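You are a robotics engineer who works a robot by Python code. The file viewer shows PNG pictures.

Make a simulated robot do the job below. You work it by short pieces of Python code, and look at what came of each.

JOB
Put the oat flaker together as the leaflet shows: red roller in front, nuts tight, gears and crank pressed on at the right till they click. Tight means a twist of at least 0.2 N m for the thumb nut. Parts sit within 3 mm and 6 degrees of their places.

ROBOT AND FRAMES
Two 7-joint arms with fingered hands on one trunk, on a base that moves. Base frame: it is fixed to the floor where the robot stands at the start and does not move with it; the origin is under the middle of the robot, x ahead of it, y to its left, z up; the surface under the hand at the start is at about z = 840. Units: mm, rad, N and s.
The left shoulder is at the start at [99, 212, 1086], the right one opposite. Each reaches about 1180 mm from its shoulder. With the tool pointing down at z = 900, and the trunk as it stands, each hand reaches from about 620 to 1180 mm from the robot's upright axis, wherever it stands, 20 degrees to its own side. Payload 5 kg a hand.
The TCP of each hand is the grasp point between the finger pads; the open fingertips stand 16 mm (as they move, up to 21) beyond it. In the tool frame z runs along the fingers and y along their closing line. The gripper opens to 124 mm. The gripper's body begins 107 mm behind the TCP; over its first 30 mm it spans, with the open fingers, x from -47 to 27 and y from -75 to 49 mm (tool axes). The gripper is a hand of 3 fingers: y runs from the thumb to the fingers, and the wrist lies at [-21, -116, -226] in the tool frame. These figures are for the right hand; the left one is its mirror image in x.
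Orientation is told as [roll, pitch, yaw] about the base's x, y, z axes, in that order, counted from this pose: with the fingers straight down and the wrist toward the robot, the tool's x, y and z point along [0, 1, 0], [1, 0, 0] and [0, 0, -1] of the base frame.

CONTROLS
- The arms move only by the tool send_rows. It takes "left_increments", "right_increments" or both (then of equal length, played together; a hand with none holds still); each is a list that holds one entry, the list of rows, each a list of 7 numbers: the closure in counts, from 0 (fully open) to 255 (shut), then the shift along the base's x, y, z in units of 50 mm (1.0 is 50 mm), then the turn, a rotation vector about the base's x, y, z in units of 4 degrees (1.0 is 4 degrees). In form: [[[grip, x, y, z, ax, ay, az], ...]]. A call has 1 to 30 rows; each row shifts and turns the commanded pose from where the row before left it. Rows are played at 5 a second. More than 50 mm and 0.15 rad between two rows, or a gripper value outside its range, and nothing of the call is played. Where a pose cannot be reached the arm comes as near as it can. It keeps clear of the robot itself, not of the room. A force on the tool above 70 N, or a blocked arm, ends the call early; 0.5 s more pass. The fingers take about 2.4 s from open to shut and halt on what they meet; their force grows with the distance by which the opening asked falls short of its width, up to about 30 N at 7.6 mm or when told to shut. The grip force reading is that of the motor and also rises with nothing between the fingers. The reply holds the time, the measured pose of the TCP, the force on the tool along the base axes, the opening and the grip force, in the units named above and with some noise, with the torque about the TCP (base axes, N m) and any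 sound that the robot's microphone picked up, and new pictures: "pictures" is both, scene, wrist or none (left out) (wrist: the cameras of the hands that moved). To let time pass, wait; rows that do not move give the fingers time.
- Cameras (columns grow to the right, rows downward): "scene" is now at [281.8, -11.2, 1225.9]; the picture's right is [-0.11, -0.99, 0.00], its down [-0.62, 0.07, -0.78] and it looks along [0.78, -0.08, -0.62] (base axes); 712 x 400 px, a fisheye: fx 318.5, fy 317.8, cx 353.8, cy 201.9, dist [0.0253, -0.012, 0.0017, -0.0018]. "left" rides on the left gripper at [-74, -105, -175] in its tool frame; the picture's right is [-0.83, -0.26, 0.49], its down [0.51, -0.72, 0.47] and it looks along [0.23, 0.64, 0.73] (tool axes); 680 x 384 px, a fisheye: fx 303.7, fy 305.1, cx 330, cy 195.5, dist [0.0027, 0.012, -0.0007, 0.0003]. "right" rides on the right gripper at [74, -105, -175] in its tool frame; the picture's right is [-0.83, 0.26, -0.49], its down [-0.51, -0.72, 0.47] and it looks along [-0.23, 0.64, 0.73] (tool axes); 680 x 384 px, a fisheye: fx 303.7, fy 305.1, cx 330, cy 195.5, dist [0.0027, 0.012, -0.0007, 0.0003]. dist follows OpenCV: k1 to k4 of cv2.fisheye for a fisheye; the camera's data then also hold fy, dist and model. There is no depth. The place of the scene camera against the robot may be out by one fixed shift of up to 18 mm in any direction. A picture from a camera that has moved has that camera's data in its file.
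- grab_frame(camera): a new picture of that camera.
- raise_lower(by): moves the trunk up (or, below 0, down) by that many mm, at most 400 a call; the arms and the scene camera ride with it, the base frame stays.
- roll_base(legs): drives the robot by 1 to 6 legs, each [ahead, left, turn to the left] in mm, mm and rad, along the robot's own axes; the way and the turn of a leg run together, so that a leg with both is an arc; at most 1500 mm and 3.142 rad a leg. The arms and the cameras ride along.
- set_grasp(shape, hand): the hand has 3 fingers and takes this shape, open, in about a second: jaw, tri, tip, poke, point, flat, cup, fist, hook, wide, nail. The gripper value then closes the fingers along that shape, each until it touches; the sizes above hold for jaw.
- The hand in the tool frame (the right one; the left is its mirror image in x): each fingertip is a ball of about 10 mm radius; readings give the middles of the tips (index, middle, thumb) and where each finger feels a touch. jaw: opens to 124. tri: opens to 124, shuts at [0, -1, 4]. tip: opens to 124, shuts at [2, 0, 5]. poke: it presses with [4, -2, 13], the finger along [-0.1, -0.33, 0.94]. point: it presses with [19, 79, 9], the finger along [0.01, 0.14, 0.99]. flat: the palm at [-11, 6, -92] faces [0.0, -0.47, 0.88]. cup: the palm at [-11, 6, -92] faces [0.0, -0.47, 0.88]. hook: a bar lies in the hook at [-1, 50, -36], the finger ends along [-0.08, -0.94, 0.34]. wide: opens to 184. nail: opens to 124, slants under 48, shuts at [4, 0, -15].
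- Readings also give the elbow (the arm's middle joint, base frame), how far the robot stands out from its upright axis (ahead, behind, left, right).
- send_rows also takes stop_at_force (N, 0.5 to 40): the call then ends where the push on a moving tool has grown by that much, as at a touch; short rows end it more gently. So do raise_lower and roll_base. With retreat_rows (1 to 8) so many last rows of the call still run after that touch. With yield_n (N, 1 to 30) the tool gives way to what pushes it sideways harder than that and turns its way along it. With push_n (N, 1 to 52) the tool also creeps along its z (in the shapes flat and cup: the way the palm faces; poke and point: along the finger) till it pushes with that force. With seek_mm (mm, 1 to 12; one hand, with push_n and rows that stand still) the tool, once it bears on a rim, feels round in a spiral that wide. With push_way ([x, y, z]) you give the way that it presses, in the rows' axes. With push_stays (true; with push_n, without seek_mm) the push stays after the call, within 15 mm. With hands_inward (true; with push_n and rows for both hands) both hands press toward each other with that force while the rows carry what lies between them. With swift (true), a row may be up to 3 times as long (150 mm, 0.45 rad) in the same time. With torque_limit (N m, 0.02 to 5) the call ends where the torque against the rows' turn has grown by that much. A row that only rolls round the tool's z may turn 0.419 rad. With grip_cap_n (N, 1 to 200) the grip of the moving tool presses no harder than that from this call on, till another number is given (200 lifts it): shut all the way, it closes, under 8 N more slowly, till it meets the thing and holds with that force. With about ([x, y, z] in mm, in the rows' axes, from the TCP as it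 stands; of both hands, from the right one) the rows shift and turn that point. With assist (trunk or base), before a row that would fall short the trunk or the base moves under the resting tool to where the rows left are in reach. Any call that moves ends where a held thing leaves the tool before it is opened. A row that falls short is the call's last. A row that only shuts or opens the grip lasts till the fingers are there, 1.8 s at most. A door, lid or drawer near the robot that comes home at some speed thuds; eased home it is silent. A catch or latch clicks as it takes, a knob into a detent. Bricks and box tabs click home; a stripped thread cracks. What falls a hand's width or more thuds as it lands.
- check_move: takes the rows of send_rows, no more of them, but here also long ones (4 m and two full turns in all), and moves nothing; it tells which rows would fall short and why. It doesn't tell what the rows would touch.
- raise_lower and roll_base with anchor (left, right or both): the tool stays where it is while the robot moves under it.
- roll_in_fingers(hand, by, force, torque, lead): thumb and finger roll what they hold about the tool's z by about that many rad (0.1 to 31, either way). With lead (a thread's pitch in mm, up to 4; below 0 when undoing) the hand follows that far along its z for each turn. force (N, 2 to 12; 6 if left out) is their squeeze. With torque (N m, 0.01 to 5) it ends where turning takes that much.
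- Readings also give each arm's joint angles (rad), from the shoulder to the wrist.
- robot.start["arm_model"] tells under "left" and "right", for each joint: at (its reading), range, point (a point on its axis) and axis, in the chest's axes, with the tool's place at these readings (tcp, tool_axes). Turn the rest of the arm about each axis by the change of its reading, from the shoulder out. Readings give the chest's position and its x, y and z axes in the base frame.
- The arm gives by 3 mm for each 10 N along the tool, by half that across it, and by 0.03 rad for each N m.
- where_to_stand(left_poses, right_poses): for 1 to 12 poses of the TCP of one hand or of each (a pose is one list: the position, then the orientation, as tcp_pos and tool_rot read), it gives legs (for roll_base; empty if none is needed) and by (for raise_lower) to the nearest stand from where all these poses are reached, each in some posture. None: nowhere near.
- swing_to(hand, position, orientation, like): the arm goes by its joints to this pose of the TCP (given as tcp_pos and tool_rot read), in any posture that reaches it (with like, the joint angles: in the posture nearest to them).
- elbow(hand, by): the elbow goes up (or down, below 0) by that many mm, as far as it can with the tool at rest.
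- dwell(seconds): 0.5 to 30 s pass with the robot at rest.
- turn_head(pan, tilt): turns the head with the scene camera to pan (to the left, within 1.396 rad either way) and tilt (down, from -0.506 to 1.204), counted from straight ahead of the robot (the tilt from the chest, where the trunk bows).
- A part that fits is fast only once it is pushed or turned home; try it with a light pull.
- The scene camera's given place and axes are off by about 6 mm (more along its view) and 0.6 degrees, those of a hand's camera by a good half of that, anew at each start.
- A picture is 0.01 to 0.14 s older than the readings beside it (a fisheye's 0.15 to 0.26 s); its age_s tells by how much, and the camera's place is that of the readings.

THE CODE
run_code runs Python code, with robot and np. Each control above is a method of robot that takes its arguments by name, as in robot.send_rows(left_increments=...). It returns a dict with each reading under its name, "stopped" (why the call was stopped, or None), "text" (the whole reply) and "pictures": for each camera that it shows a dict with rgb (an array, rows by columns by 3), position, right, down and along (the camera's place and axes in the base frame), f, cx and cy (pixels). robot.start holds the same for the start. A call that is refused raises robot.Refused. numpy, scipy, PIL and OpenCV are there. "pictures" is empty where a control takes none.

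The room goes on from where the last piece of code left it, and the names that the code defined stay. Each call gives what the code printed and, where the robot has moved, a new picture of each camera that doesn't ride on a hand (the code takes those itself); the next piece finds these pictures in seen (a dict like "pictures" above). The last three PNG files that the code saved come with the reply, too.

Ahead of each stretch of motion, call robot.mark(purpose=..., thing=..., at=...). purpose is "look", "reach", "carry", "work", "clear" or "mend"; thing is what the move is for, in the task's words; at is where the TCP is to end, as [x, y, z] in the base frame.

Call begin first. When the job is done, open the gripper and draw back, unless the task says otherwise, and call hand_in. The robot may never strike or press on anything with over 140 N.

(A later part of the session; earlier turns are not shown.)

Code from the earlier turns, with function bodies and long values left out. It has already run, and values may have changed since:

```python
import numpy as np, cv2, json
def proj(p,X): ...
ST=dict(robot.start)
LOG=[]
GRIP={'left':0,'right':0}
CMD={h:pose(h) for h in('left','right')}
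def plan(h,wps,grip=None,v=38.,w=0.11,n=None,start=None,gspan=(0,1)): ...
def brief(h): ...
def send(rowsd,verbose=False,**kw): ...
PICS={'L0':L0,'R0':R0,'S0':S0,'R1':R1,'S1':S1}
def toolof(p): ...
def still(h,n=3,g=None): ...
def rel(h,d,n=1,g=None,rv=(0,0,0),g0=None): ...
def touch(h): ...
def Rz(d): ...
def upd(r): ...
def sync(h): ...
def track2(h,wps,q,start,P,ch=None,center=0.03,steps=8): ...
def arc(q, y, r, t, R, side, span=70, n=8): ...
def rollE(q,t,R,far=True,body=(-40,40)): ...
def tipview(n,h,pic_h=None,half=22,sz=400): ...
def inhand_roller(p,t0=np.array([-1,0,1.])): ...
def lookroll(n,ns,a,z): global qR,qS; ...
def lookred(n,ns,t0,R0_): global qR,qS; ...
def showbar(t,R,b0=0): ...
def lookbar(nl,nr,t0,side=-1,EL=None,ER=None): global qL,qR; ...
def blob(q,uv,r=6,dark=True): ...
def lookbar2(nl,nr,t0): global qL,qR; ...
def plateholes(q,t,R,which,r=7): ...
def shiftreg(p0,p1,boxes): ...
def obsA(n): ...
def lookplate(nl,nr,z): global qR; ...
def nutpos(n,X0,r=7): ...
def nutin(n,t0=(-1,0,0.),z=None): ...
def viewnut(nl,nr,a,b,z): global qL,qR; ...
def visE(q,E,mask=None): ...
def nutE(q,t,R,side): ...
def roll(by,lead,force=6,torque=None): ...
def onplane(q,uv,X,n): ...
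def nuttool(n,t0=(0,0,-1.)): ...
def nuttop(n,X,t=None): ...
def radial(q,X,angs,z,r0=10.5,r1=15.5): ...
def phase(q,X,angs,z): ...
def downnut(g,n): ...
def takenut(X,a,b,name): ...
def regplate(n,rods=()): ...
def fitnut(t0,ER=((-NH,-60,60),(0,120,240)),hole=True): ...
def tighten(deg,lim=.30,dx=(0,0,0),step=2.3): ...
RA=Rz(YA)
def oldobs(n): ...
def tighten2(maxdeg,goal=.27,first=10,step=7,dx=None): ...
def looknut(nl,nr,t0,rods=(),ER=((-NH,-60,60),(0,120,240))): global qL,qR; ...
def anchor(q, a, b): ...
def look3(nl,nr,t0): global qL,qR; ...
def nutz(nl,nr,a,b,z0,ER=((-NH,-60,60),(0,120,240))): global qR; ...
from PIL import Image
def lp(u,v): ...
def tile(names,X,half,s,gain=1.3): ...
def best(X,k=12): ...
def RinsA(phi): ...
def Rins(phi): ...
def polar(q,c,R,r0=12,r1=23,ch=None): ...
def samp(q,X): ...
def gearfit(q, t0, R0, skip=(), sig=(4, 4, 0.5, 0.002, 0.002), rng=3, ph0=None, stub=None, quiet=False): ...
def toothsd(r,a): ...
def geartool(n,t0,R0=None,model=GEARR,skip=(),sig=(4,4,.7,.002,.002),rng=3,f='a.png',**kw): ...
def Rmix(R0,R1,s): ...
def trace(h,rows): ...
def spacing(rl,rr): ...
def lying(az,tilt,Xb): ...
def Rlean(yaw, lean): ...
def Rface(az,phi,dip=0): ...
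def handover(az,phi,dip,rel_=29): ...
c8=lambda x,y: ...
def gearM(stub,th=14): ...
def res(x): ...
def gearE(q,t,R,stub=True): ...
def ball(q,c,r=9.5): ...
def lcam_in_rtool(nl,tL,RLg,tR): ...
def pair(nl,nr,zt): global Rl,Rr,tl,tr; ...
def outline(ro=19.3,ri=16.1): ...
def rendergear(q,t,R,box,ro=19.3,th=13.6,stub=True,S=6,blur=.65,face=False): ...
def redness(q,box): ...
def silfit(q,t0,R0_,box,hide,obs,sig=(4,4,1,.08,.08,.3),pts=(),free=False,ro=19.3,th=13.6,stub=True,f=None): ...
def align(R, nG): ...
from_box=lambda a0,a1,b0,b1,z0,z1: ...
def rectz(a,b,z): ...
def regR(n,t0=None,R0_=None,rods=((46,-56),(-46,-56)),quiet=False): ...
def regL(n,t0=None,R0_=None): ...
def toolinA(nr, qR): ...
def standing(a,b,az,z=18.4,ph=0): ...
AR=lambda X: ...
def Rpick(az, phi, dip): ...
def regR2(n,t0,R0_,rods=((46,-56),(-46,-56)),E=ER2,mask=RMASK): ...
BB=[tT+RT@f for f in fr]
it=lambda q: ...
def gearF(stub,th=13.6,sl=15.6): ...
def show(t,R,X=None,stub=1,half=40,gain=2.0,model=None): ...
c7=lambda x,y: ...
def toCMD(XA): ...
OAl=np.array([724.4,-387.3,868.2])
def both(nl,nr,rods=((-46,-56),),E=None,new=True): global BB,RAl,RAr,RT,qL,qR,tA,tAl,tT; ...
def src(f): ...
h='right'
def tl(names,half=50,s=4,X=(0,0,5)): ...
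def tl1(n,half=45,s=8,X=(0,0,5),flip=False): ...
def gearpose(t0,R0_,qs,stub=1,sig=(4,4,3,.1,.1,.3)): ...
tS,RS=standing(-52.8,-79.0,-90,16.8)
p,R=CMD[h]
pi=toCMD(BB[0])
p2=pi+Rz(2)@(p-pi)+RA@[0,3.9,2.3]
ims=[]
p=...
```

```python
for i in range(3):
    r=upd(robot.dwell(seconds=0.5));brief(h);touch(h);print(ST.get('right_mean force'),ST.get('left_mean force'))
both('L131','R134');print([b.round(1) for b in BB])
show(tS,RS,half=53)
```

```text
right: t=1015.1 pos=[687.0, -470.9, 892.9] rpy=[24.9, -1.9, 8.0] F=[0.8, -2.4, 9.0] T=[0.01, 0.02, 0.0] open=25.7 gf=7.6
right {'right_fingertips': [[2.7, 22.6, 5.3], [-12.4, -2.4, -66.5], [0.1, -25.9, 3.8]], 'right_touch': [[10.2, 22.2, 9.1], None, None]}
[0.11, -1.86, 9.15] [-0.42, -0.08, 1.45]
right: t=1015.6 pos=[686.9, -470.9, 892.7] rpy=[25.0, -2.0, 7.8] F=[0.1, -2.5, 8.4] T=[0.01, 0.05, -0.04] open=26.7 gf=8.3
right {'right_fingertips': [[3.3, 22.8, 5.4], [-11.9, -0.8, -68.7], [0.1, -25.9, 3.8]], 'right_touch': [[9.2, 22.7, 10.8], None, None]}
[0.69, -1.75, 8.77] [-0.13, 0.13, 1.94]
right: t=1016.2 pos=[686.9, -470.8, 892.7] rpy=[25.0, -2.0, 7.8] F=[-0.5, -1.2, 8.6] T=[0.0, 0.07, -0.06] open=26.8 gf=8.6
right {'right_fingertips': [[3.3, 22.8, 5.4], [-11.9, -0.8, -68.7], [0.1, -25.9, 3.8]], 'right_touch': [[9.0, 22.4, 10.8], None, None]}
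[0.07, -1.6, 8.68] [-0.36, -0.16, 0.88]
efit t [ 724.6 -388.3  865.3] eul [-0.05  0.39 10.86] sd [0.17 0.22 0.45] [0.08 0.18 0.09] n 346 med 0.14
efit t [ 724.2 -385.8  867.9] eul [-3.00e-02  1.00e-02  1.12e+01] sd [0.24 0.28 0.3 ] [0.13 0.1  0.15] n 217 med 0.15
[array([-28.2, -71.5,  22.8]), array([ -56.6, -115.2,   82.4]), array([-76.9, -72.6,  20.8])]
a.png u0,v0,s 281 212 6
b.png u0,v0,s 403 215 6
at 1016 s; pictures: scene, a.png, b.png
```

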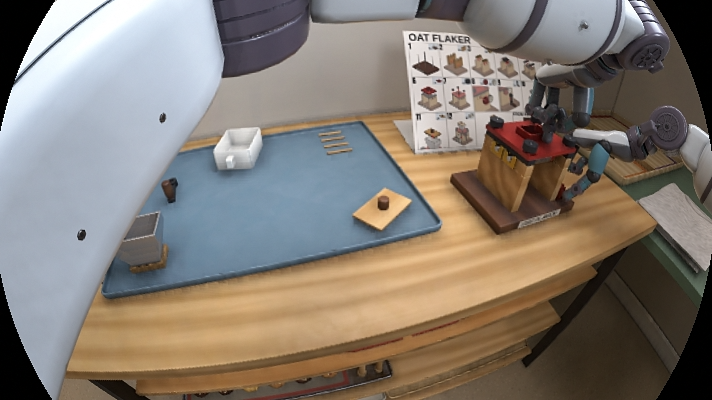

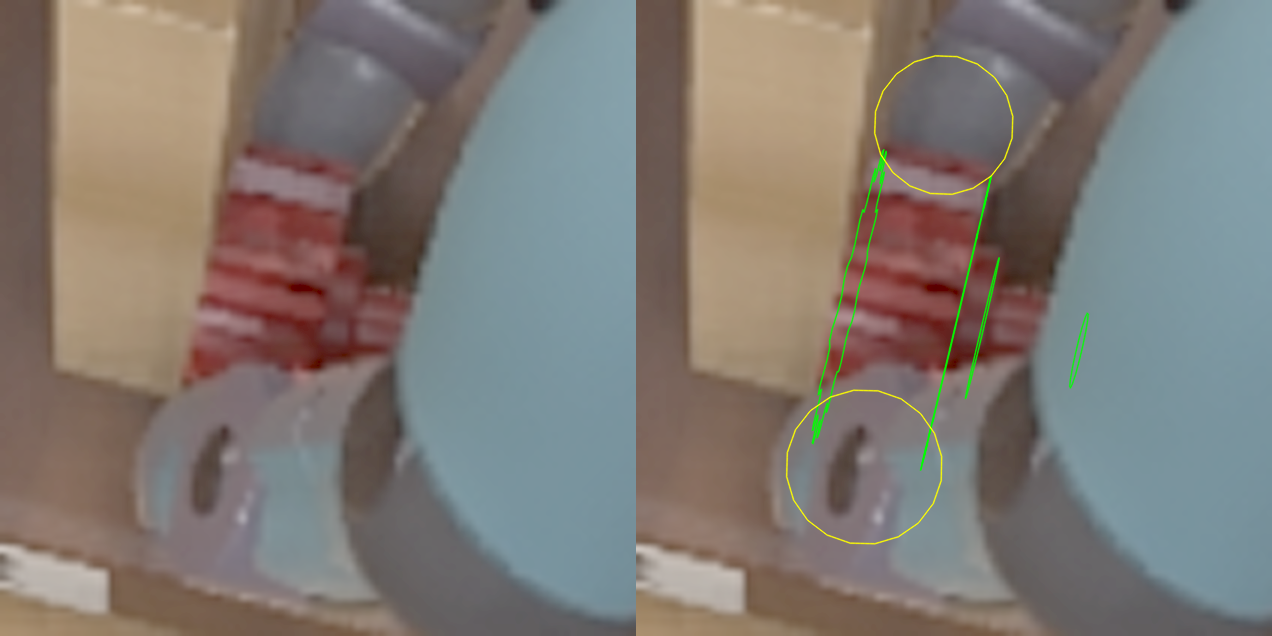

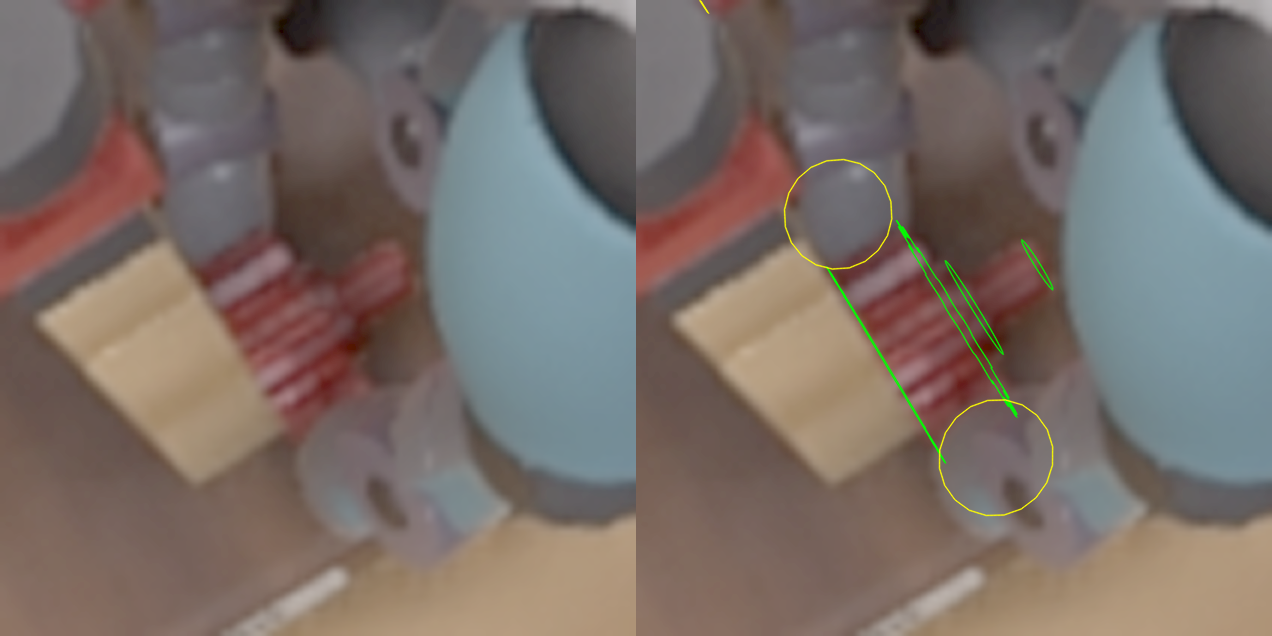

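```python
for l in LOG:
    if 886<l['t']<899: print(l['t'],l['left_tcp_pos'],l['left_force'],l.get('left_mean force'),l['left_opening'],l['left_finger_force'],l['left_fingertips'],l.get('left_touch'))
for l in LOG:
    if 930<l['t']: print(l['t'],l['right_tcp_pos'],l['right_force'],l.get('right_mean force'),l['right_opening'],l['right_finger_force'],l['right_fingertips'],l.get('right_touch'))
Image.fromarray(np.vstack([np.clip(PICS['L131']['rgb']*1.5,0,255).astype(np.uint8),np.clip(PICS['R134']['rgb']*1.5,0,255).astype(np.uint8)])).resize((1360,1536),Image.BICUBIC).save('c.png')
```

```text
887.4 [702.6, 69.6, 870.3] [0.5, 0.5, -0.3] [0.27, -0.06, -0.23] 54.3 0.0 [[0.5, 37.3, 5.0], [13.2, -4.1, -57.4], [0.3, -37.6, 3.4]] None
889.7 [703.7, 69.1, 869.4] [0.2, -1.4, -0.2] [0.08, 0.19, -0.09] 31.7 7.9 [[-1.8, 23.1, 4.8], [13.3, -5.0, -66.0], [-0.5, -26.9, 2.5]] [[-1.2, 15.9, 7.2], None, [1.2, -19.0, 4.6]]
891.2 [705.4, 69.3, 895.1] [0.7, -0.6, -0.9] [0.23, 0.01, -0.86] 31.7 7.9 [[-1.8, 23.1, 4.8], [13.2, -4.3, -71.9], [-0.5, -26.9, 2.5]] [[-1.0, 15.6, 6.7], None, [0.2, -18.6, 4.9]]
895.5 [801.3, 79.9, 1016.4] [-0.4, 0.3, -0.2] [0.31, -0.14, -0.1] 32.3 8.5 [[-1.8, 23.1, 4.8], [13.7, -3.7, -71.5], [-0.9, -27.6, 3.0]] [[-1.5, 15.5, 5.1], None, [1.5, -19.3, 5.1]]
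898.4 [801.3, 79.9, 1016.3] [0.0, 0.6, -0.1] [-0.18, -0.05, -0.13] 31.0 8.1 [[-1.8, 23.1, 4.8], [13.7, -3.7, -71.5], [0.3, -27.7, 3.1]] [[-1.6, 15.7, 7.5], None, [1.3, -19.2, 4.9]]
931.4 [681.7, -483.5, 885.4] [-0.4, -0.2, -0.3] [-0.15, -0.05, -0.36] 43.9 0.0 [[0.9, 32.5, 5.2], [-12.6, -4.6, -57.2], [0.1, -32.1, 2.5]] None
933.4 [682.2, -483.3, 885.8] [0.3, -1.7, 0.6] [-0.11, -0.86, 0.37] 20.6 6.6 [[3.3, 16.5, 5.1], [-11.9, -4.5, -61.1], [0.3, -19.8, 2.1]] [[3.2, 11.8, 8.4], None, [0.8, -14.0, 5.1]]
935.1 [683.1, -489.2, 898.9] [0.4, 0.4, -0.7] None 0.0 0.9 [[2.8, 9.2, 5.4], [-12.4, -4.5, -56.0], [-0.7, -10.8, 3.6]] None
937.7 [694.6, -506.8, 885.8] [-0.4, -0.8, 0.9] [0.13, 0.01, 0.02] 23.8 0.2 [[2.1, 22.1, 4.9], [-13.3, -3.8, -57.0], [0.5, -23.5, 2.6]] None
940.5 [691.9, -489.2, 882.0] [-0.2, -0.1, 0.8] [0.29, -1.86, 0.45] 19.7 0.0 [[1.1, 20.0, 5.1], [-12.2, -3.6, -57.7], [-0.3, -20.4, 4.3]] None
941.6 [691.8, -491.1, 883.0] [0.6, 0.2, 0.3] [-0.29, 0.16, -0.27] 14.4 0.0 [[2.7, 18.1, 5.4], [-13.2, -4.6, -57.3], [-0.8, -18.6, 3.7]] None
943.0 [693.2, -492.6, 884.8] [1.1, -1.4, 1.7] [0.22, -1.53, 0.82] 0.7 5.2 [[3.2, 7.7, 4.5], [-12.7, -4.4, -65.5], [-0.3, -9.9, 2.9]] [[3.2, 7.1, 9.8], None, [-0.9, -3.4, 4.0]]
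944.0 [693.9, -491.5, 885.0] [0.9, -4.4, 5.9] [1.45, -4.08, 5.04] 0.1 2.7 [[3.9, 7.0, 5.2], [-13.3, -3.8, -65.1], [1.2, -9.0, 3.1]] [[2.2, 6.7, 11.3], None, [0.8, -6.3, 6.9]]
945.5 [694.1, -495.5, 890.7] [-0.4, 0.8, 1.5] [0.06, 0.47, -0.85] 0.1 2.2 [[3.9, 7.0, 5.2], [-12.5, -3.7, -64.6], [-0.2, -8.0, 3.0]] None
946.7 [694.1, -495.6, 890.7] [0.2, -0.3, -0.2] [-0.11, 0.01, -0.2] 15.8 0.0 [[2.1, 17.4, 6.8], [-13.0, -3.8, -56.4], [0.2, -19.2, 3.0]] None
948.6 [693.0, -491.0, 884.2] [-0.7, 0.3, -0.4] [0.31, -0.13, 0.15] 15.8 0.0 [[3.1, 18.1, 6.3], [-13.0, -3.8, -56.4], [0.2, -19.2, 3.0]] None
961.1 [693.4, -490.9, 881.7] [-0.5, -0.1, -0.6] [0.16, 0.35, -0.31] 15.9 0.1 [[3.1, 18.1, 6.3], [-13.0, -3.8, -56.4], [0.3, -19.8, 2.6]] None
962.8 [693.5, -491.3, 882.0] [0.4, -0.3, -0.2] [0.02, -0.43, 0.41] 10.9 2.5 [[2.5, 10.8, 4.3], [-12.4, -3.9, -60.1], [-0.1, -14.0, 2.1]] [[1.9, 4.8, 5.0], None, [2.6, -12.4, 8.4]]
965.1 [695.1, -495.3, 886.9] [1.0, -3.2, 3.3] [0.24, -0.43, 0.14] 5.9 1.1 [[3.6, 11.0, 4.3], [-13.4, -4.2, -62.2], [1.2, -13.5, 3.2]] None
966.1 [694.9, -494.8, 886.7] [0.2, -0.2, 0.0] [-0.24, -0.04, 0.12] 21.0 0.0 [[1.4, 18.7, 5.1], [-13.6, -4.5, -57.4], [0.6, -20.0, 2.3]] None
969.1 [692.1, -495.2, 906.0] [0.3, 0.0, 0.3] [0.03, 0.19, -0.09] 49.9 0.1 [[-0.3, 35.0, 5.1], [-13.6, -4.5, -57.4], [0.6, -36.1, 2.3]] None
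971.8 [691.4, -471.8, 885.6] [0.9, 0.2, 0.0] [-0.16, -0.07, -0.03] 49.9 0.0 [[-0.3, 35.0, 5.1], [-13.6, -4.5, -57.4], [0.6, -36.1, 2.3]] None
974.7 [688.0, -473.7, 884.9] [0.2, -2.7, 1.6] [0.37, -3.49, 0.72] 27.8 5.6 [[1.9, 21.9, 4.4], [-12.8, -3.0, -67.0], [1.1, -27.2, 4.4]] [[4.0, 19.0, 9.8], None, [0.4, -17.6, 4.6]]
977.0 [692.0, -486.8, 895.6] [0.5, -4.1, 2.5] [0.83, -2.76, 0.67] 6.2 3.1 [[2.8, 11.5, 5.5], [-12.7, -4.8, -59.8], [-0.6, -15.2, 3.8]] [[3.8, 13.0, 16.0], None, [1.6, -18.0, 15.3]]
981.9 [682.3, -493.7, 896.1] [-0.9, 0.5, 0.4] [-0.01, -0.18, -0.02] 50.2 0.0 [[0.3, 34.8, 5.2], [-13.1, -3.9, -56.5], [0.0, -35.8, 3.3]] None
1010.0 [686.4, -474.3, 885.0] [-0.2, -0.3, 0.2] [0.14, -0.45, -0.11] 50.2 0.0 [[0.3, 34.8, 5.2], [-13.1, -3.9, -56.5], [0.0, -35.8, 3.3]] None
1011.7 [686.3, -472.4, 887.9] [-0.1, 0.3, -0.1] [-0.1, -0.01, 0.01] 50.2 0.0 [[0.3, 34.8, 5.2], [-13.1, -3.9, -56.5], [0.0, -35.8, 3.3]] None
1014.6 [686.6, -471.2, 892.8] [0.7, -1.4, 6.9] [-0.33, -0.71, 2.53] 27.0 7.8 [[2.5, 22.9, 5.0], [-11.3, -2.9, -64.3], [0.9, -26.0, 4.3]] [[10.7, 23.8, 9.7], None, None]
1015.1 [687.0, -470.9, 892.9] [0.8, -2.4, 9.0] [0.11, -1.86, 9.15] 25.7 7.6 [[2.7, 22.6, 5.3], [-12.4, -2.4, -66.5], [0.1, -25.9, 3.8]] [[10.2, 22.2, 9.1], None, None]
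1015.6 [686.9, -470.9, 892.7] [0.1, -2.5, 8.4] [0.69, -1.75, 8.77] 26.7 8.3 [[3.3, 22.8, 5.4], [-11.9, -0.8, -68.7], [0.1, -25.9, 3.8]] [[9.2, 22.7, 10.8], None, None]
1016.2 [686.9, -470.8, 892.7] [-0.5, -1.2, 8.6] [0.07, -1.6, 8.68] 26.8 8.6 [[3.3, 22.8, 5.4], [-11.9, -0.8, -68.7], [0.1, -25.9, 3.8]] [[9.0, 22.4, 10.8], None, None]
at 1016 s; pictures: c.png
```

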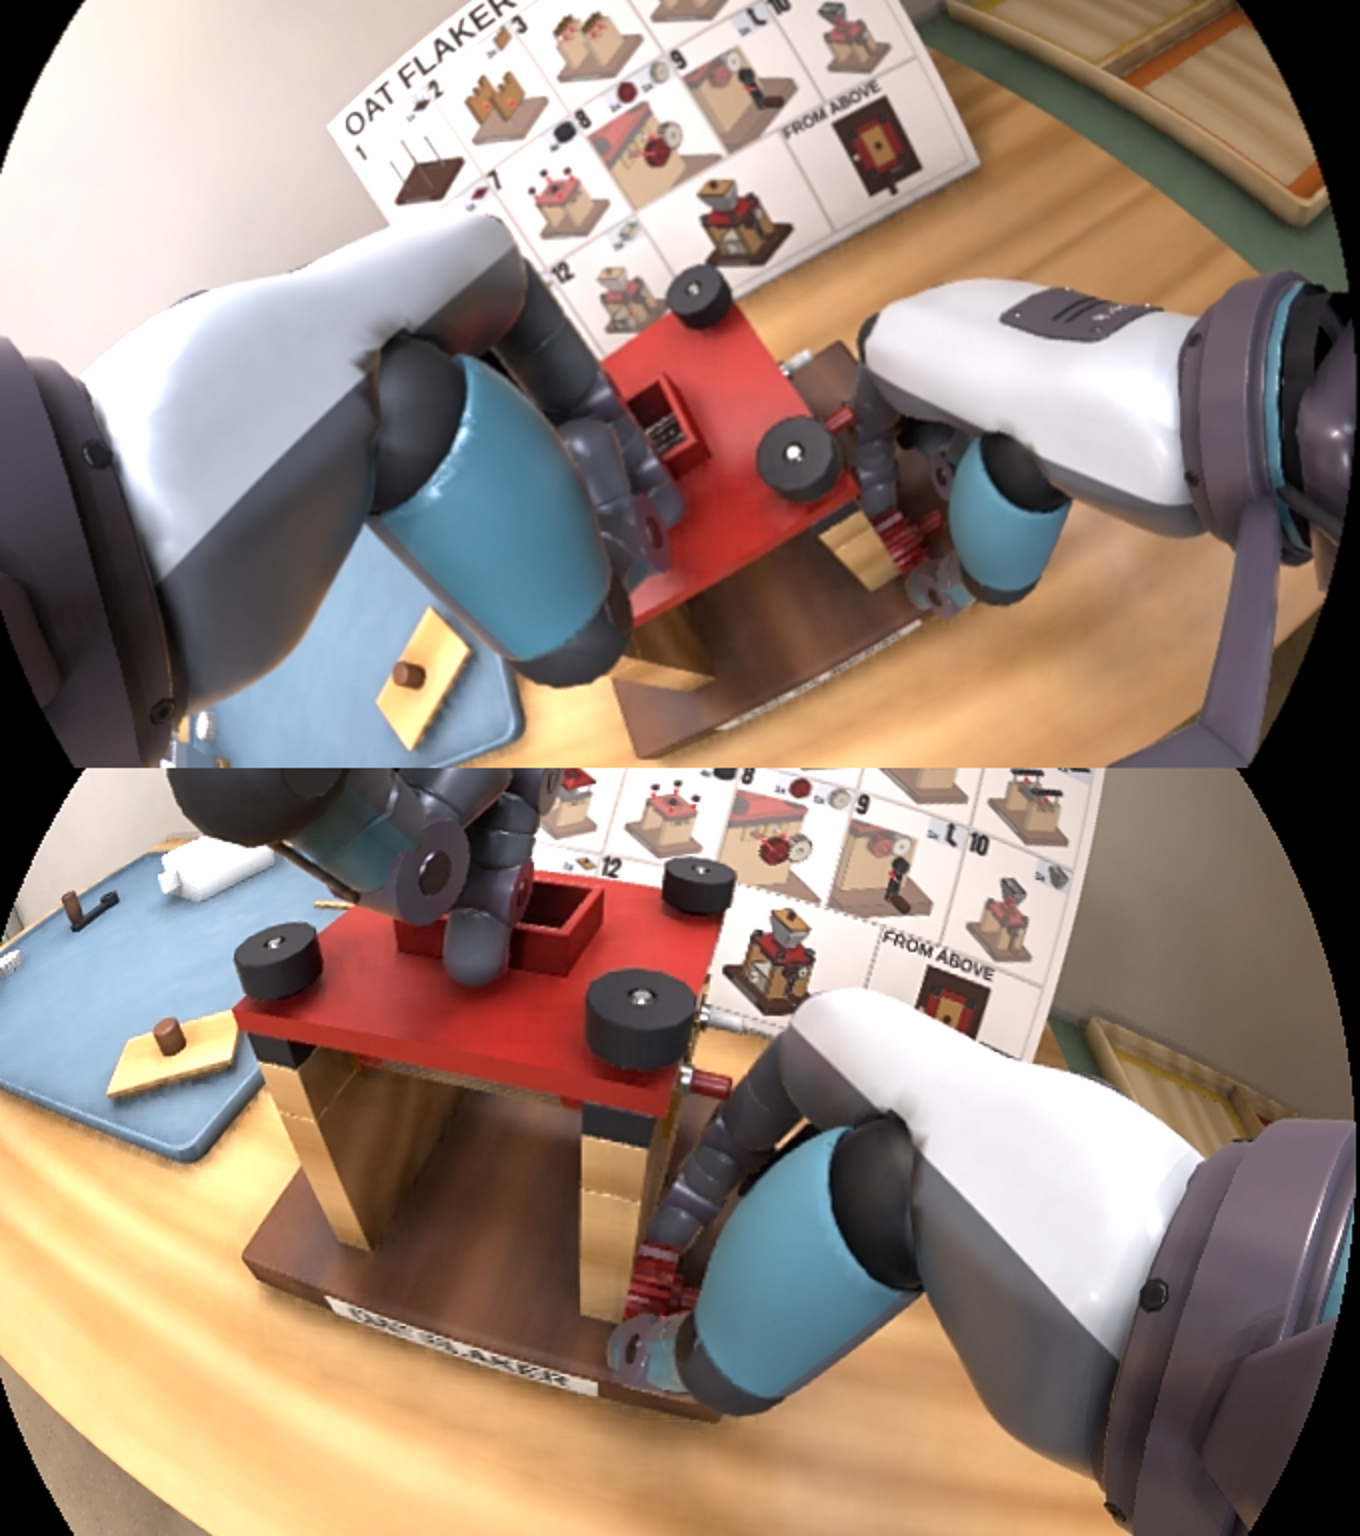

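```python
r=send({h:rel(h,RA@[0,-2.5,4],3)+still(h,3)},grip_cap_n=8)
touch(h);print(ST.get('right_mean force'))
both('L132','R135');print([b.round(1) for b in BB])
show(tS,RS,half=53)
```

```text
DEV right [-1.1  2.6  0.6] 0.006
  >> ["right joints allow a turn about the tool's z of: [1.047, -2.967]"]
right: t=1017.8 pos=[686.7, -473.4, 892.6] rpy=[24.9, -1.9, 8.0] F=[-0.3, -1.0, 3.4] T=[0.01, 0.0, 0.02] open=23.8 gf=7.3
right {'right_fingertips': [[3.3, 18.7, 4.0], [-11.8, -3.2, -71.0], [0.4, -19.6, 2.6]], 'right_touch': [[2.4, 15.3, 4.9], None, [0.1, -14.9, 5.5]]}
[-0.01, 0.07, 3.01]
efit t [ 724.3 -387.9  864.7] eul [ 0.08  0.39 11.02] sd [0.17 0.23 0.45] [0.08 0.17 0.09] n 340 med 0.13
efit t [ 723.9 -385.6  868. ] eul [-0.14 -0.05 11.11] sd [0.24 0.29 0.33] [0.13 0.1  0.15] n 219 med 0.16
[array([-32.6, -73.4,  25.5]), array([ -59.3, -117.3,   86.3]), array([-71. , -74.6,  24.1])]
a.png u0,v0,s 279 213 6
b.png u0,v0,s 403 215 6
at 1018 s; pictures: scene, a.png, b.png
```

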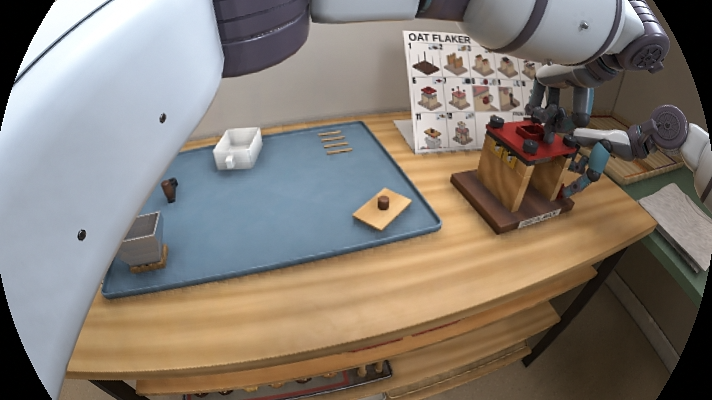

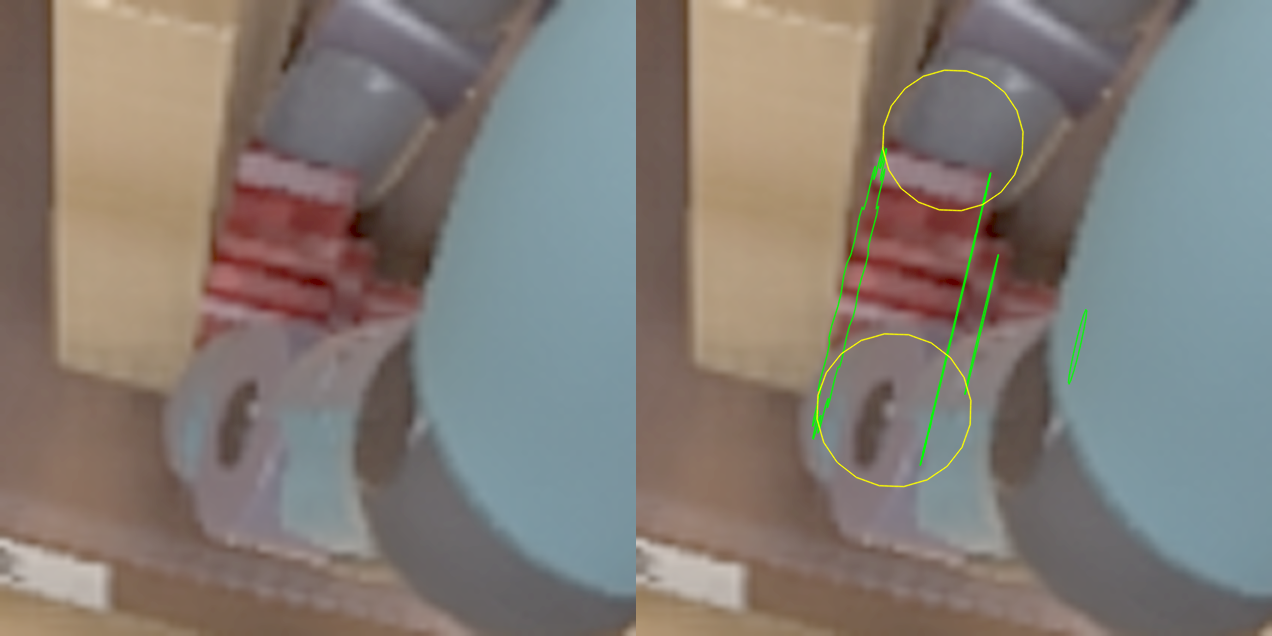

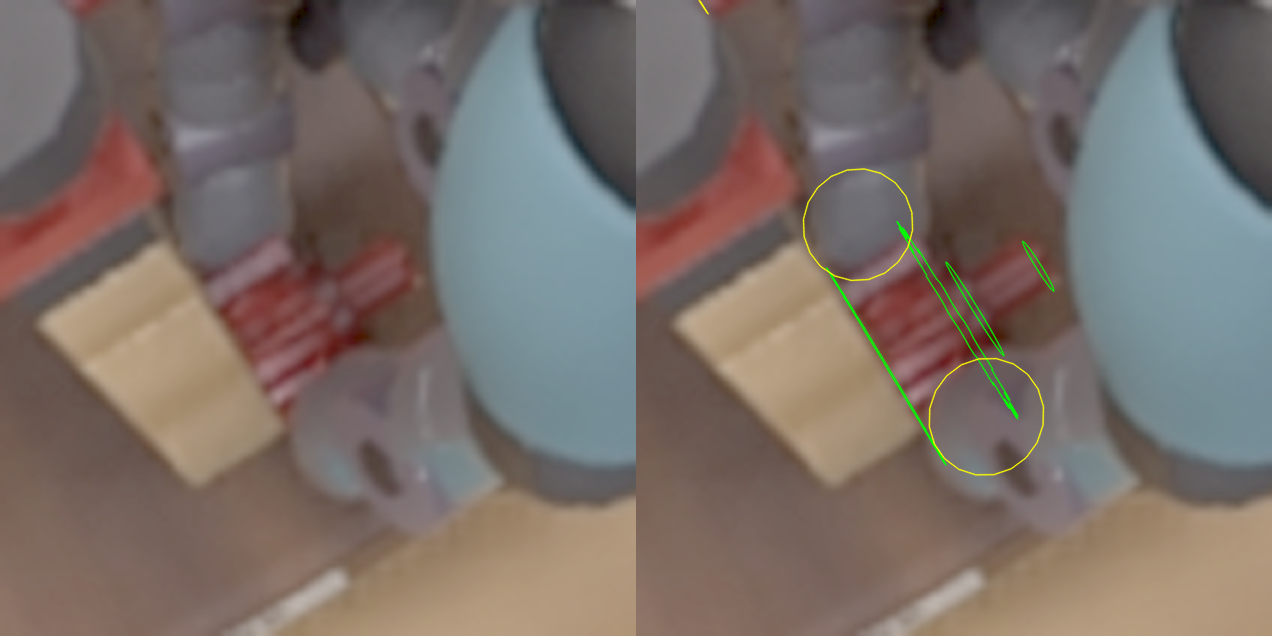

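```python
GRIP[h]=170
r=send({h:still(h,1,170)+rel(h,RA@[-.5,0,-6.8],3,g=170)+still(h,3,170)},grip_cap_n=8)
touch(h);print(ST.get('right_mean force'))
both('L133','R136');print([b.round(1) for b in BB])
show(tS,RS,half=53)
```

```text
DEV right [-1.2  2.  -1.3] 0.006
  >> ["right joints allow a turn about the tool's z of: [1.92, -2.967]"]
right: t=1020.4 pos=[686.2, -474.1, 883.9] rpy=[24.9, -1.9, 8.0] F=[-0.6, 0.1, -0.3] T=[0.01, -0.02, -0.06] open=44.3 gf=0.0
right {'right_fingertips': [[-0.2, 30.4, 5.2], [-13.0, -4.5, -57.0], [-0.1, -32.3, 3.7]]}
[0.06, 0.1, 0.06]
efit t [ 723.9 -387.1  865.6] eul [ 0.02  0.51 10.93] sd [0.17 0.22 0.43] [0.08 0.18 0.09] n 350 med 0.17
efit t [ 724.1 -385.3  867.8] eul [-0.13 -0.05 11.1 ] sd [0.24 0.29 0.31] [0.13 0.1  0.15] n 219 med 0.16
[array([-21.4, -76.4,  15.6]), array([ -60.4, -112.3,   65.1]), array([-84.1, -73.8,  14.3])]
a.png u0,v0,s 280 207 6
b.png u0,v0,s 403 215 6
at 1020 s; pictures: scene, a.png, b.png
```

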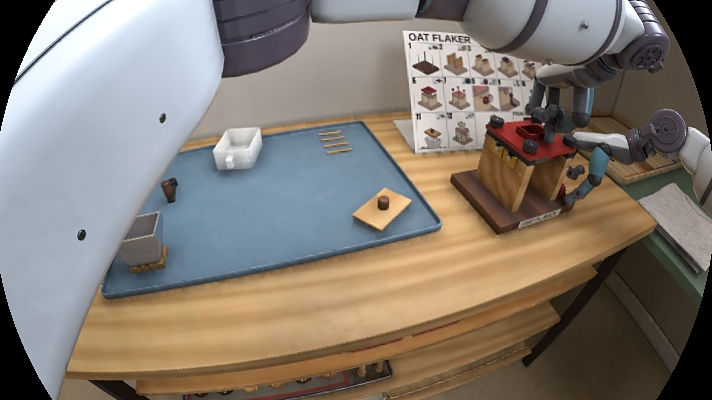

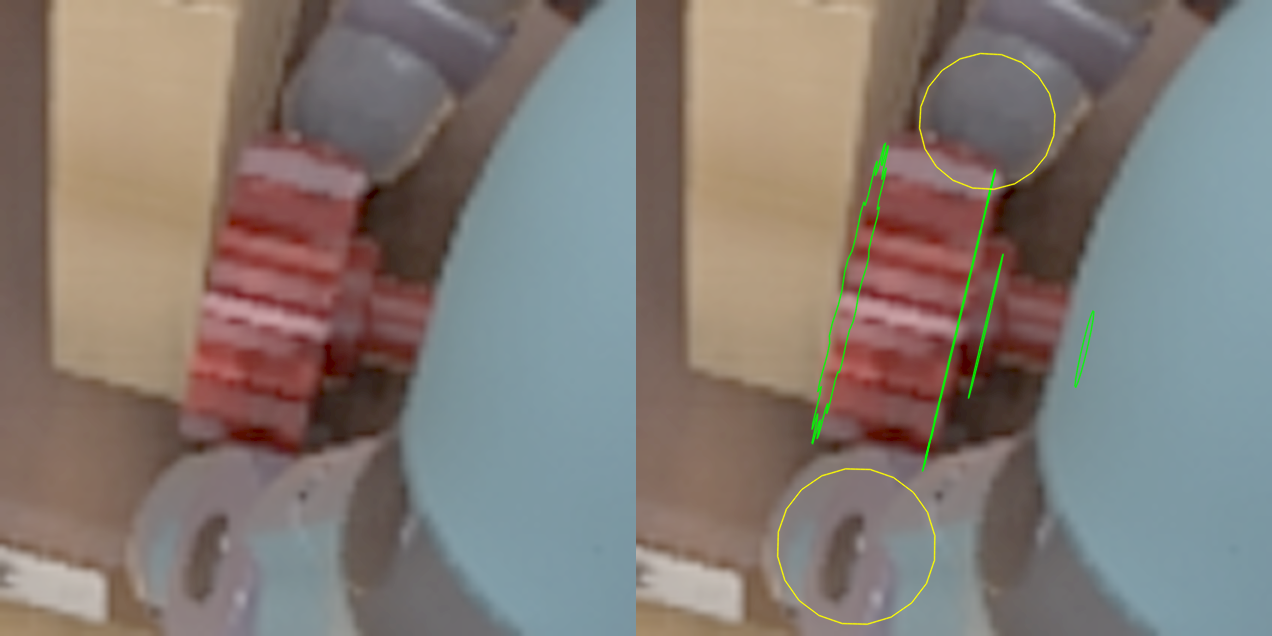

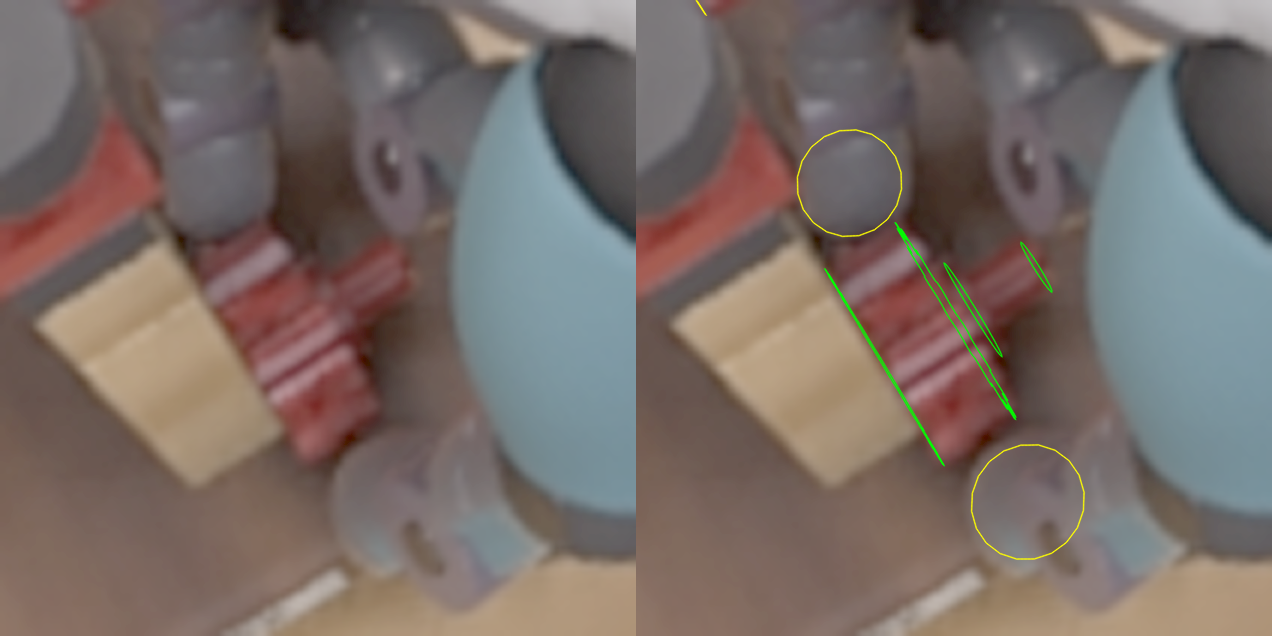

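```python
CMD[h]=sync(h)
r=send({h:rel(h,RA@[.4,2.2,1.3],3,g=170)+still(h,4,190)},grip_cap_n=8)
touch(h);print(ST.get('right_mean force'))
both('L134','R137');print([b.round(1) for b in BB])
show(tS,RS,half=53)
```

```text
>> ["right joints allow a turn about the tool's z of: [1.571, -2.967]"]
right: t=1022.7 pos=[686.3, -471.6, 887.1] rpy=[24.9, -1.9, 8.0] F=[0.7, -0.9, 0.5] T=[0.02, -0.04, -0.03] open=30.6 gf=2.0
right {'right_fingertips': [[1.5, 23.3, 5.0], [-11.6, -3.4, -65.3], [1.1, -26.3, 3.3]], 'right_touch': [[3.2, 18.6, 7.6], None, [-0.1, -17.6, 6.1]]}
[-0.28, -1.04, 2.37]
efit t [ 724.  -387.3  865.2] eul [-0.13  0.38 10.85] sd [0.17 0.23 0.45] [0.08 0.18 0.09] n 351 med 0.16
efit t [ 724.9 -386.2  867.8] eul [-0.09 -0.06 11.16] sd [0.24 0.29 0.31] [0.13 0.11 0.15] n 207 med 0.15
[array([-28.6, -73.4,  19.4]), array([ -59.7, -113.4,   76.4]), array([-78.2, -71.9,  18.8])]
a.png u0,v0,s 282 209 6
b.png u0,v0,s 403 215 6
at 1023 s; pictures: scene, a.png, b.png
```

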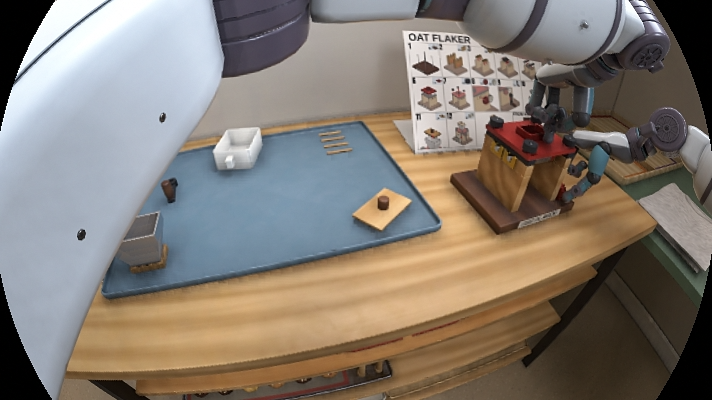

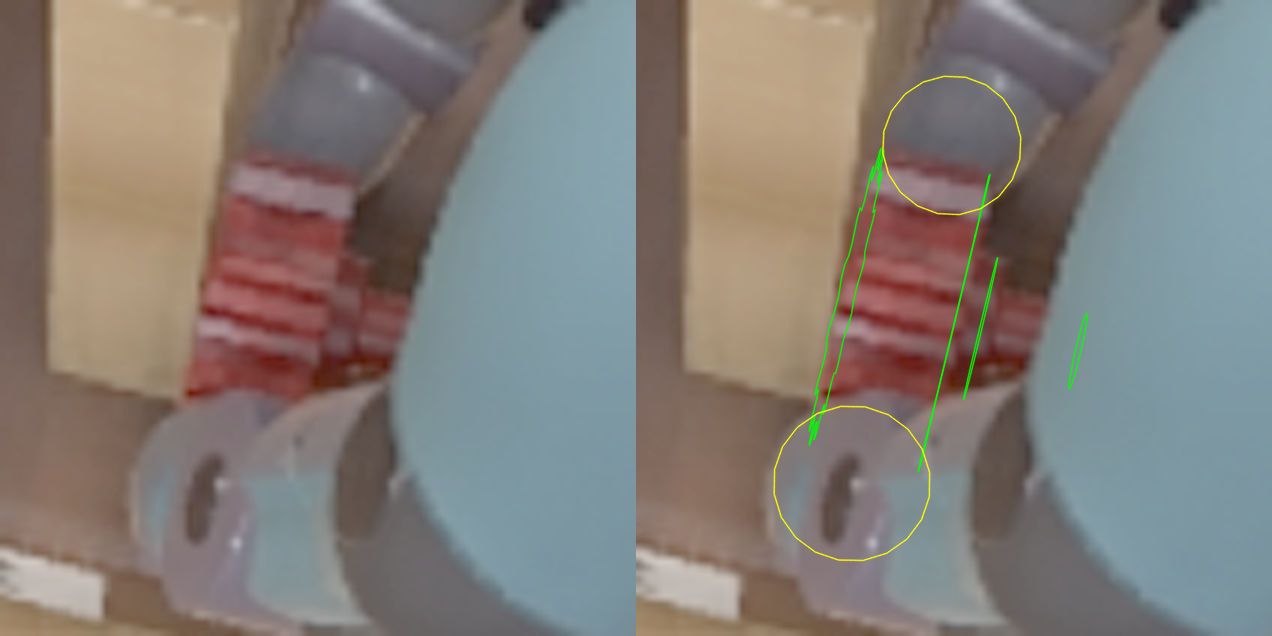

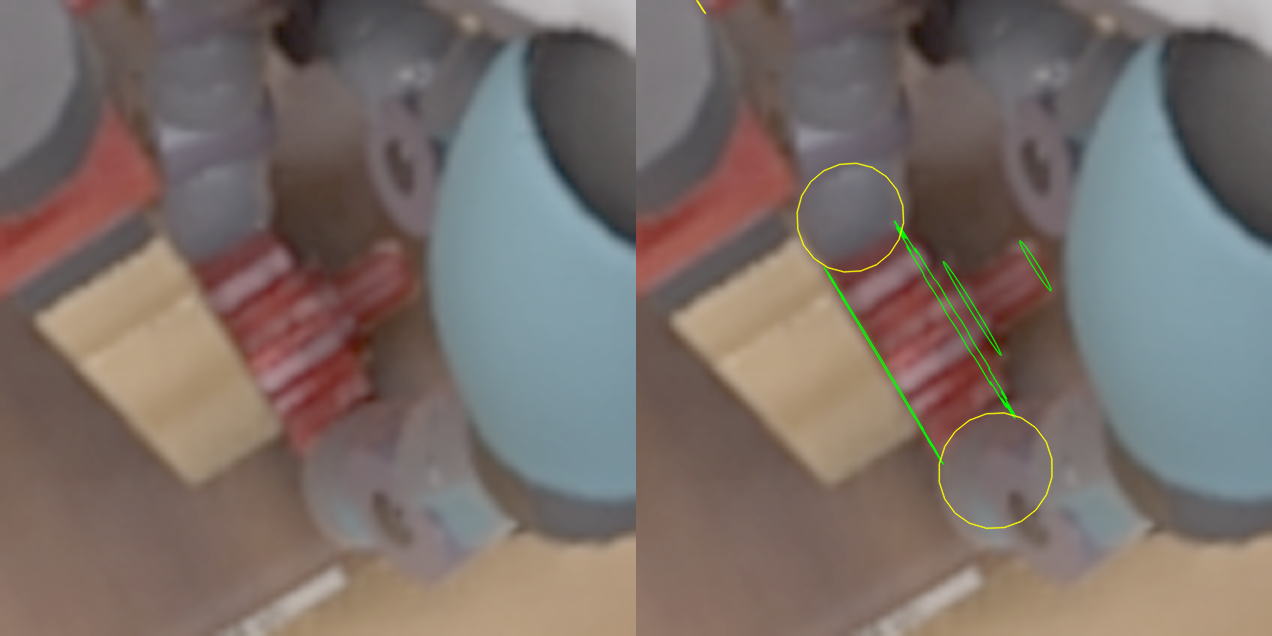

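```python
r=send({h:rel(h,RA@[0,-4,6],4)+still(h,3)},grip_cap_n=8)
touch(h);print(ST.get('right_mean force'))
both('L135','R138');print([b.round(1) for b in BB])
show(tS,RS,half=53)
```

```text
>> ["right joints allow a turn about the tool's z of: [1.047, -2.967]"]
right: t=1024.6 pos=[687.4, -476.0, 891.4] rpy=[24.9, -1.9, 8.0] F=[0.1, -0.8, 2.3] T=[-0.02, -0.03, 0.0] open=24.4 gf=1.1
right {'right_fingertips': [[2.0, 20.9, 4.4], [-12.9, -3.4, -61.0], [-0.9, -23.0, 3.6]], 'right_touch': [[1.1, 14.8, 7.4], None, [-0.6, -15.8, 5.4]]}
[0.5, -0.31, 1.09]
efit t [ 724.6 -386.5  864. ] eul [ 0.09  0.43 11.25] sd [0.17 0.22 0.44] [0.08 0.17 0.08] n 348 med 0.14
efit t [ 724.9 -385.9  866.6] eul [-0.06 -0.07 11.18] sd [0.24 0.28 0.3 ] [0.13 0.11 0.15] n 208 med 0.15
[array([-31.9, -77.6,  24.4]), array([ -60.6, -117.1,   76.4]), array([-75.9, -78.1,  22.1])]
a.png u0,v0,s 275 210 6
b.png u0,v0,s 403 215 6
at 1025 s; pictures: scene, a.png, b.png
```

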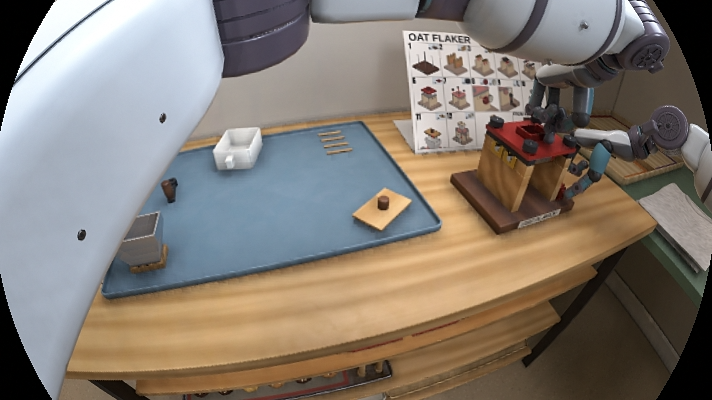

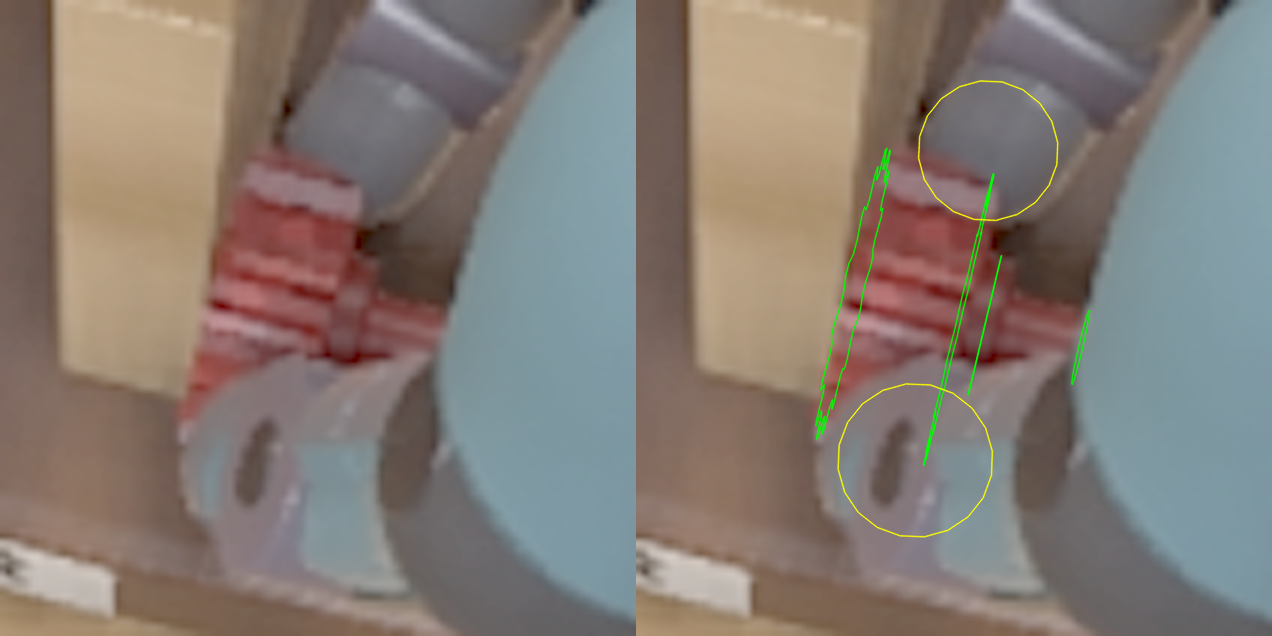

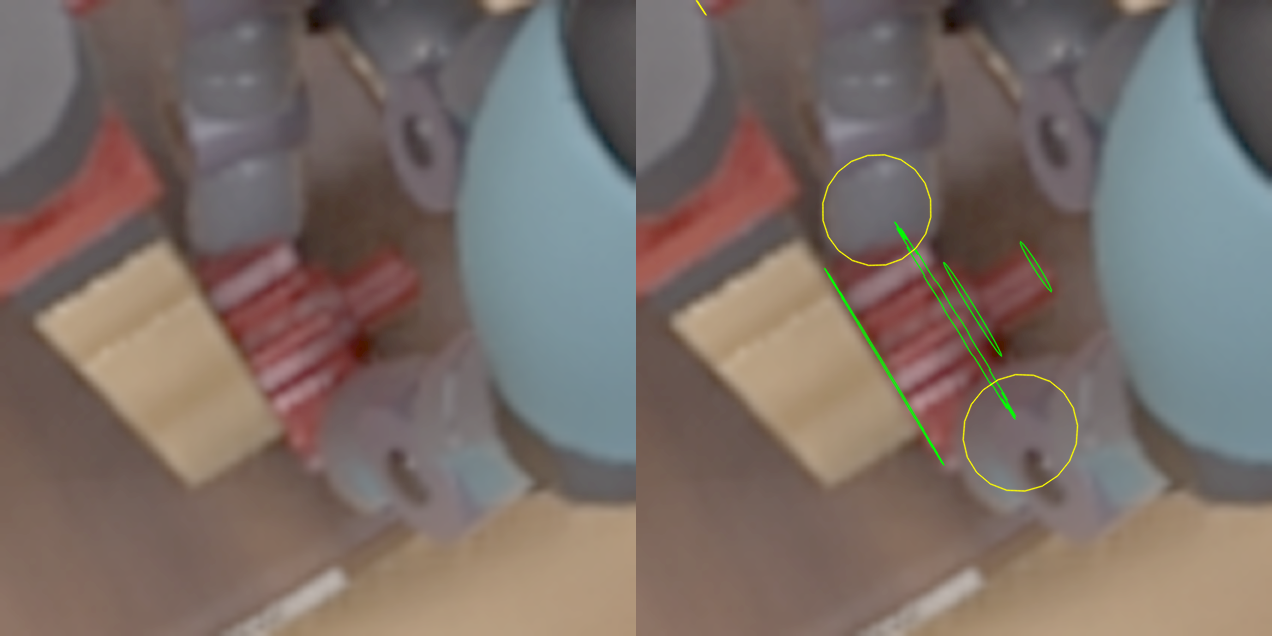

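```python
names=['L107','L110','L112','L115','L118','L121','L124','L125','L126','L127','L128','L131','L133','L134','L135']
ims=[]
for n in names:
    q,_,_=regL(n,OAl,RA);u,v=proj(q,np.array([-52,-75,17.]));half=30;s=6
    M=np.array([[s,0,-(u-half)*s],[0,s,-(v-half)*s]],float)
    im=np.clip(cv2.warpAffine(q['rgb'],M,(2*half*s,2*half*s),flags=cv2.INTER_CUBIC)*1.9,0,255).astype(np.uint8).copy()
    cv2.putText(im,n+' %.0f'%PICS[n]['st']['t'],(5,20),0,.6,(255,255,0),1);ims.append(im)
Image.fromarray(np.vstack([np.hstack(ims[i*5:i*5+5]) for i in range(3)])).save('a.png')
```

```text
efit t [ 724.7 -386.9  868.1] eul [-0.06  0.04 11.23] sd [0.23 0.28 0.32] [0.12 0.1  0.15] n 208 med 0.15
efit t [ 724.6 -386.8  867.8] eul [-0.06  0.04 11.17] sd [0.22 0.28 0.3 ] [0.13 0.1  0.14] n 208 med 0.15
efit t [ 724.7 -386.9  867.8] eul [-5.000e-02  1.000e-02  1.115e+01] sd [0.23 0.28 0.3 ] [0.13 0.1  0.14] n 208 med 0.17
efit t [ 723.4 -385.   866.8] eul [-0.02  0.12 11.13] sd [0.22 0.27 0.29] [0.12 0.09 0.14] n 219 med 0.14
efit t [ 723.4 -384.8  866.7] eul [-0.    0.12 11.16] sd [0.22 0.28 0.3 ] [0.13 0.1  0.14] n 219 med 0.16
efit t [ 723.6 -384.9  866.4] eul [1.000e-02 8.000e-02 1.122e+01] sd [0.23 0.28 0.3 ] [0.13 0.1  0.14] n 219 med 0.14
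efit t [ 723.2 -385.3  867.2] eul [-0.05  0.1  11.15] sd [0.23 0.29 0.31] [0.13 0.1  0.14] n 219 med 0.15
efit t [ 723.5 -384.9  866.3] eul [-0.02  0.11 11.17] sd [0.23 0.28 0.3 ] [0.13 0.1  0.15] n 207 med 0.2
efit t [ 723.5 -384.9  866.6] eul [-0.02  0.12 11.14] sd [0.23 0.28 0.3 ] [0.13 0.1  0.14] n 218 med 0.16
efit t [ 723.5 -384.9  866.6] eul [-0.02  0.11 11.15] sd [0.23 0.28 0.3 ] [0.13 0.1  0.14] n 218 med 0.16
efit t [ 723.6 -384.8  866.5] eul [-0.03  0.08 11.18] sd [0.23 0.28 0.3 ] [0.13 0.1  0.14] n 219 med 0.14
efit t [ 724.2 -385.8  867.9] eul [-3.00e-02  1.00e-02  1.12e+01] sd [0.24 0.28 0.3 ] [0.13 0.1  0.15] n 217 med 0.15
efit t [ 724.1 -385.3  867.8] eul [-0.13 -0.05 11.1 ] sd [0.24 0.29 0.31] [0.13 0.1  0.15] n 219 med 0.16
efit t [ 724.9 -386.2  867.8] eul [-0.09 -0.06 11.16] sd [0.24 0.29 0.31] [0.13 0.11 0.15] n 207 med 0.15
efit t [ 724.9 -385.9  866.6] eul [-0.06 -0.07 11.18] sd [0.24 0.28 0.3 ] [0.13 0.11 0.15] n 208 med 0.15
at 1025 s; pictures: a.png
```

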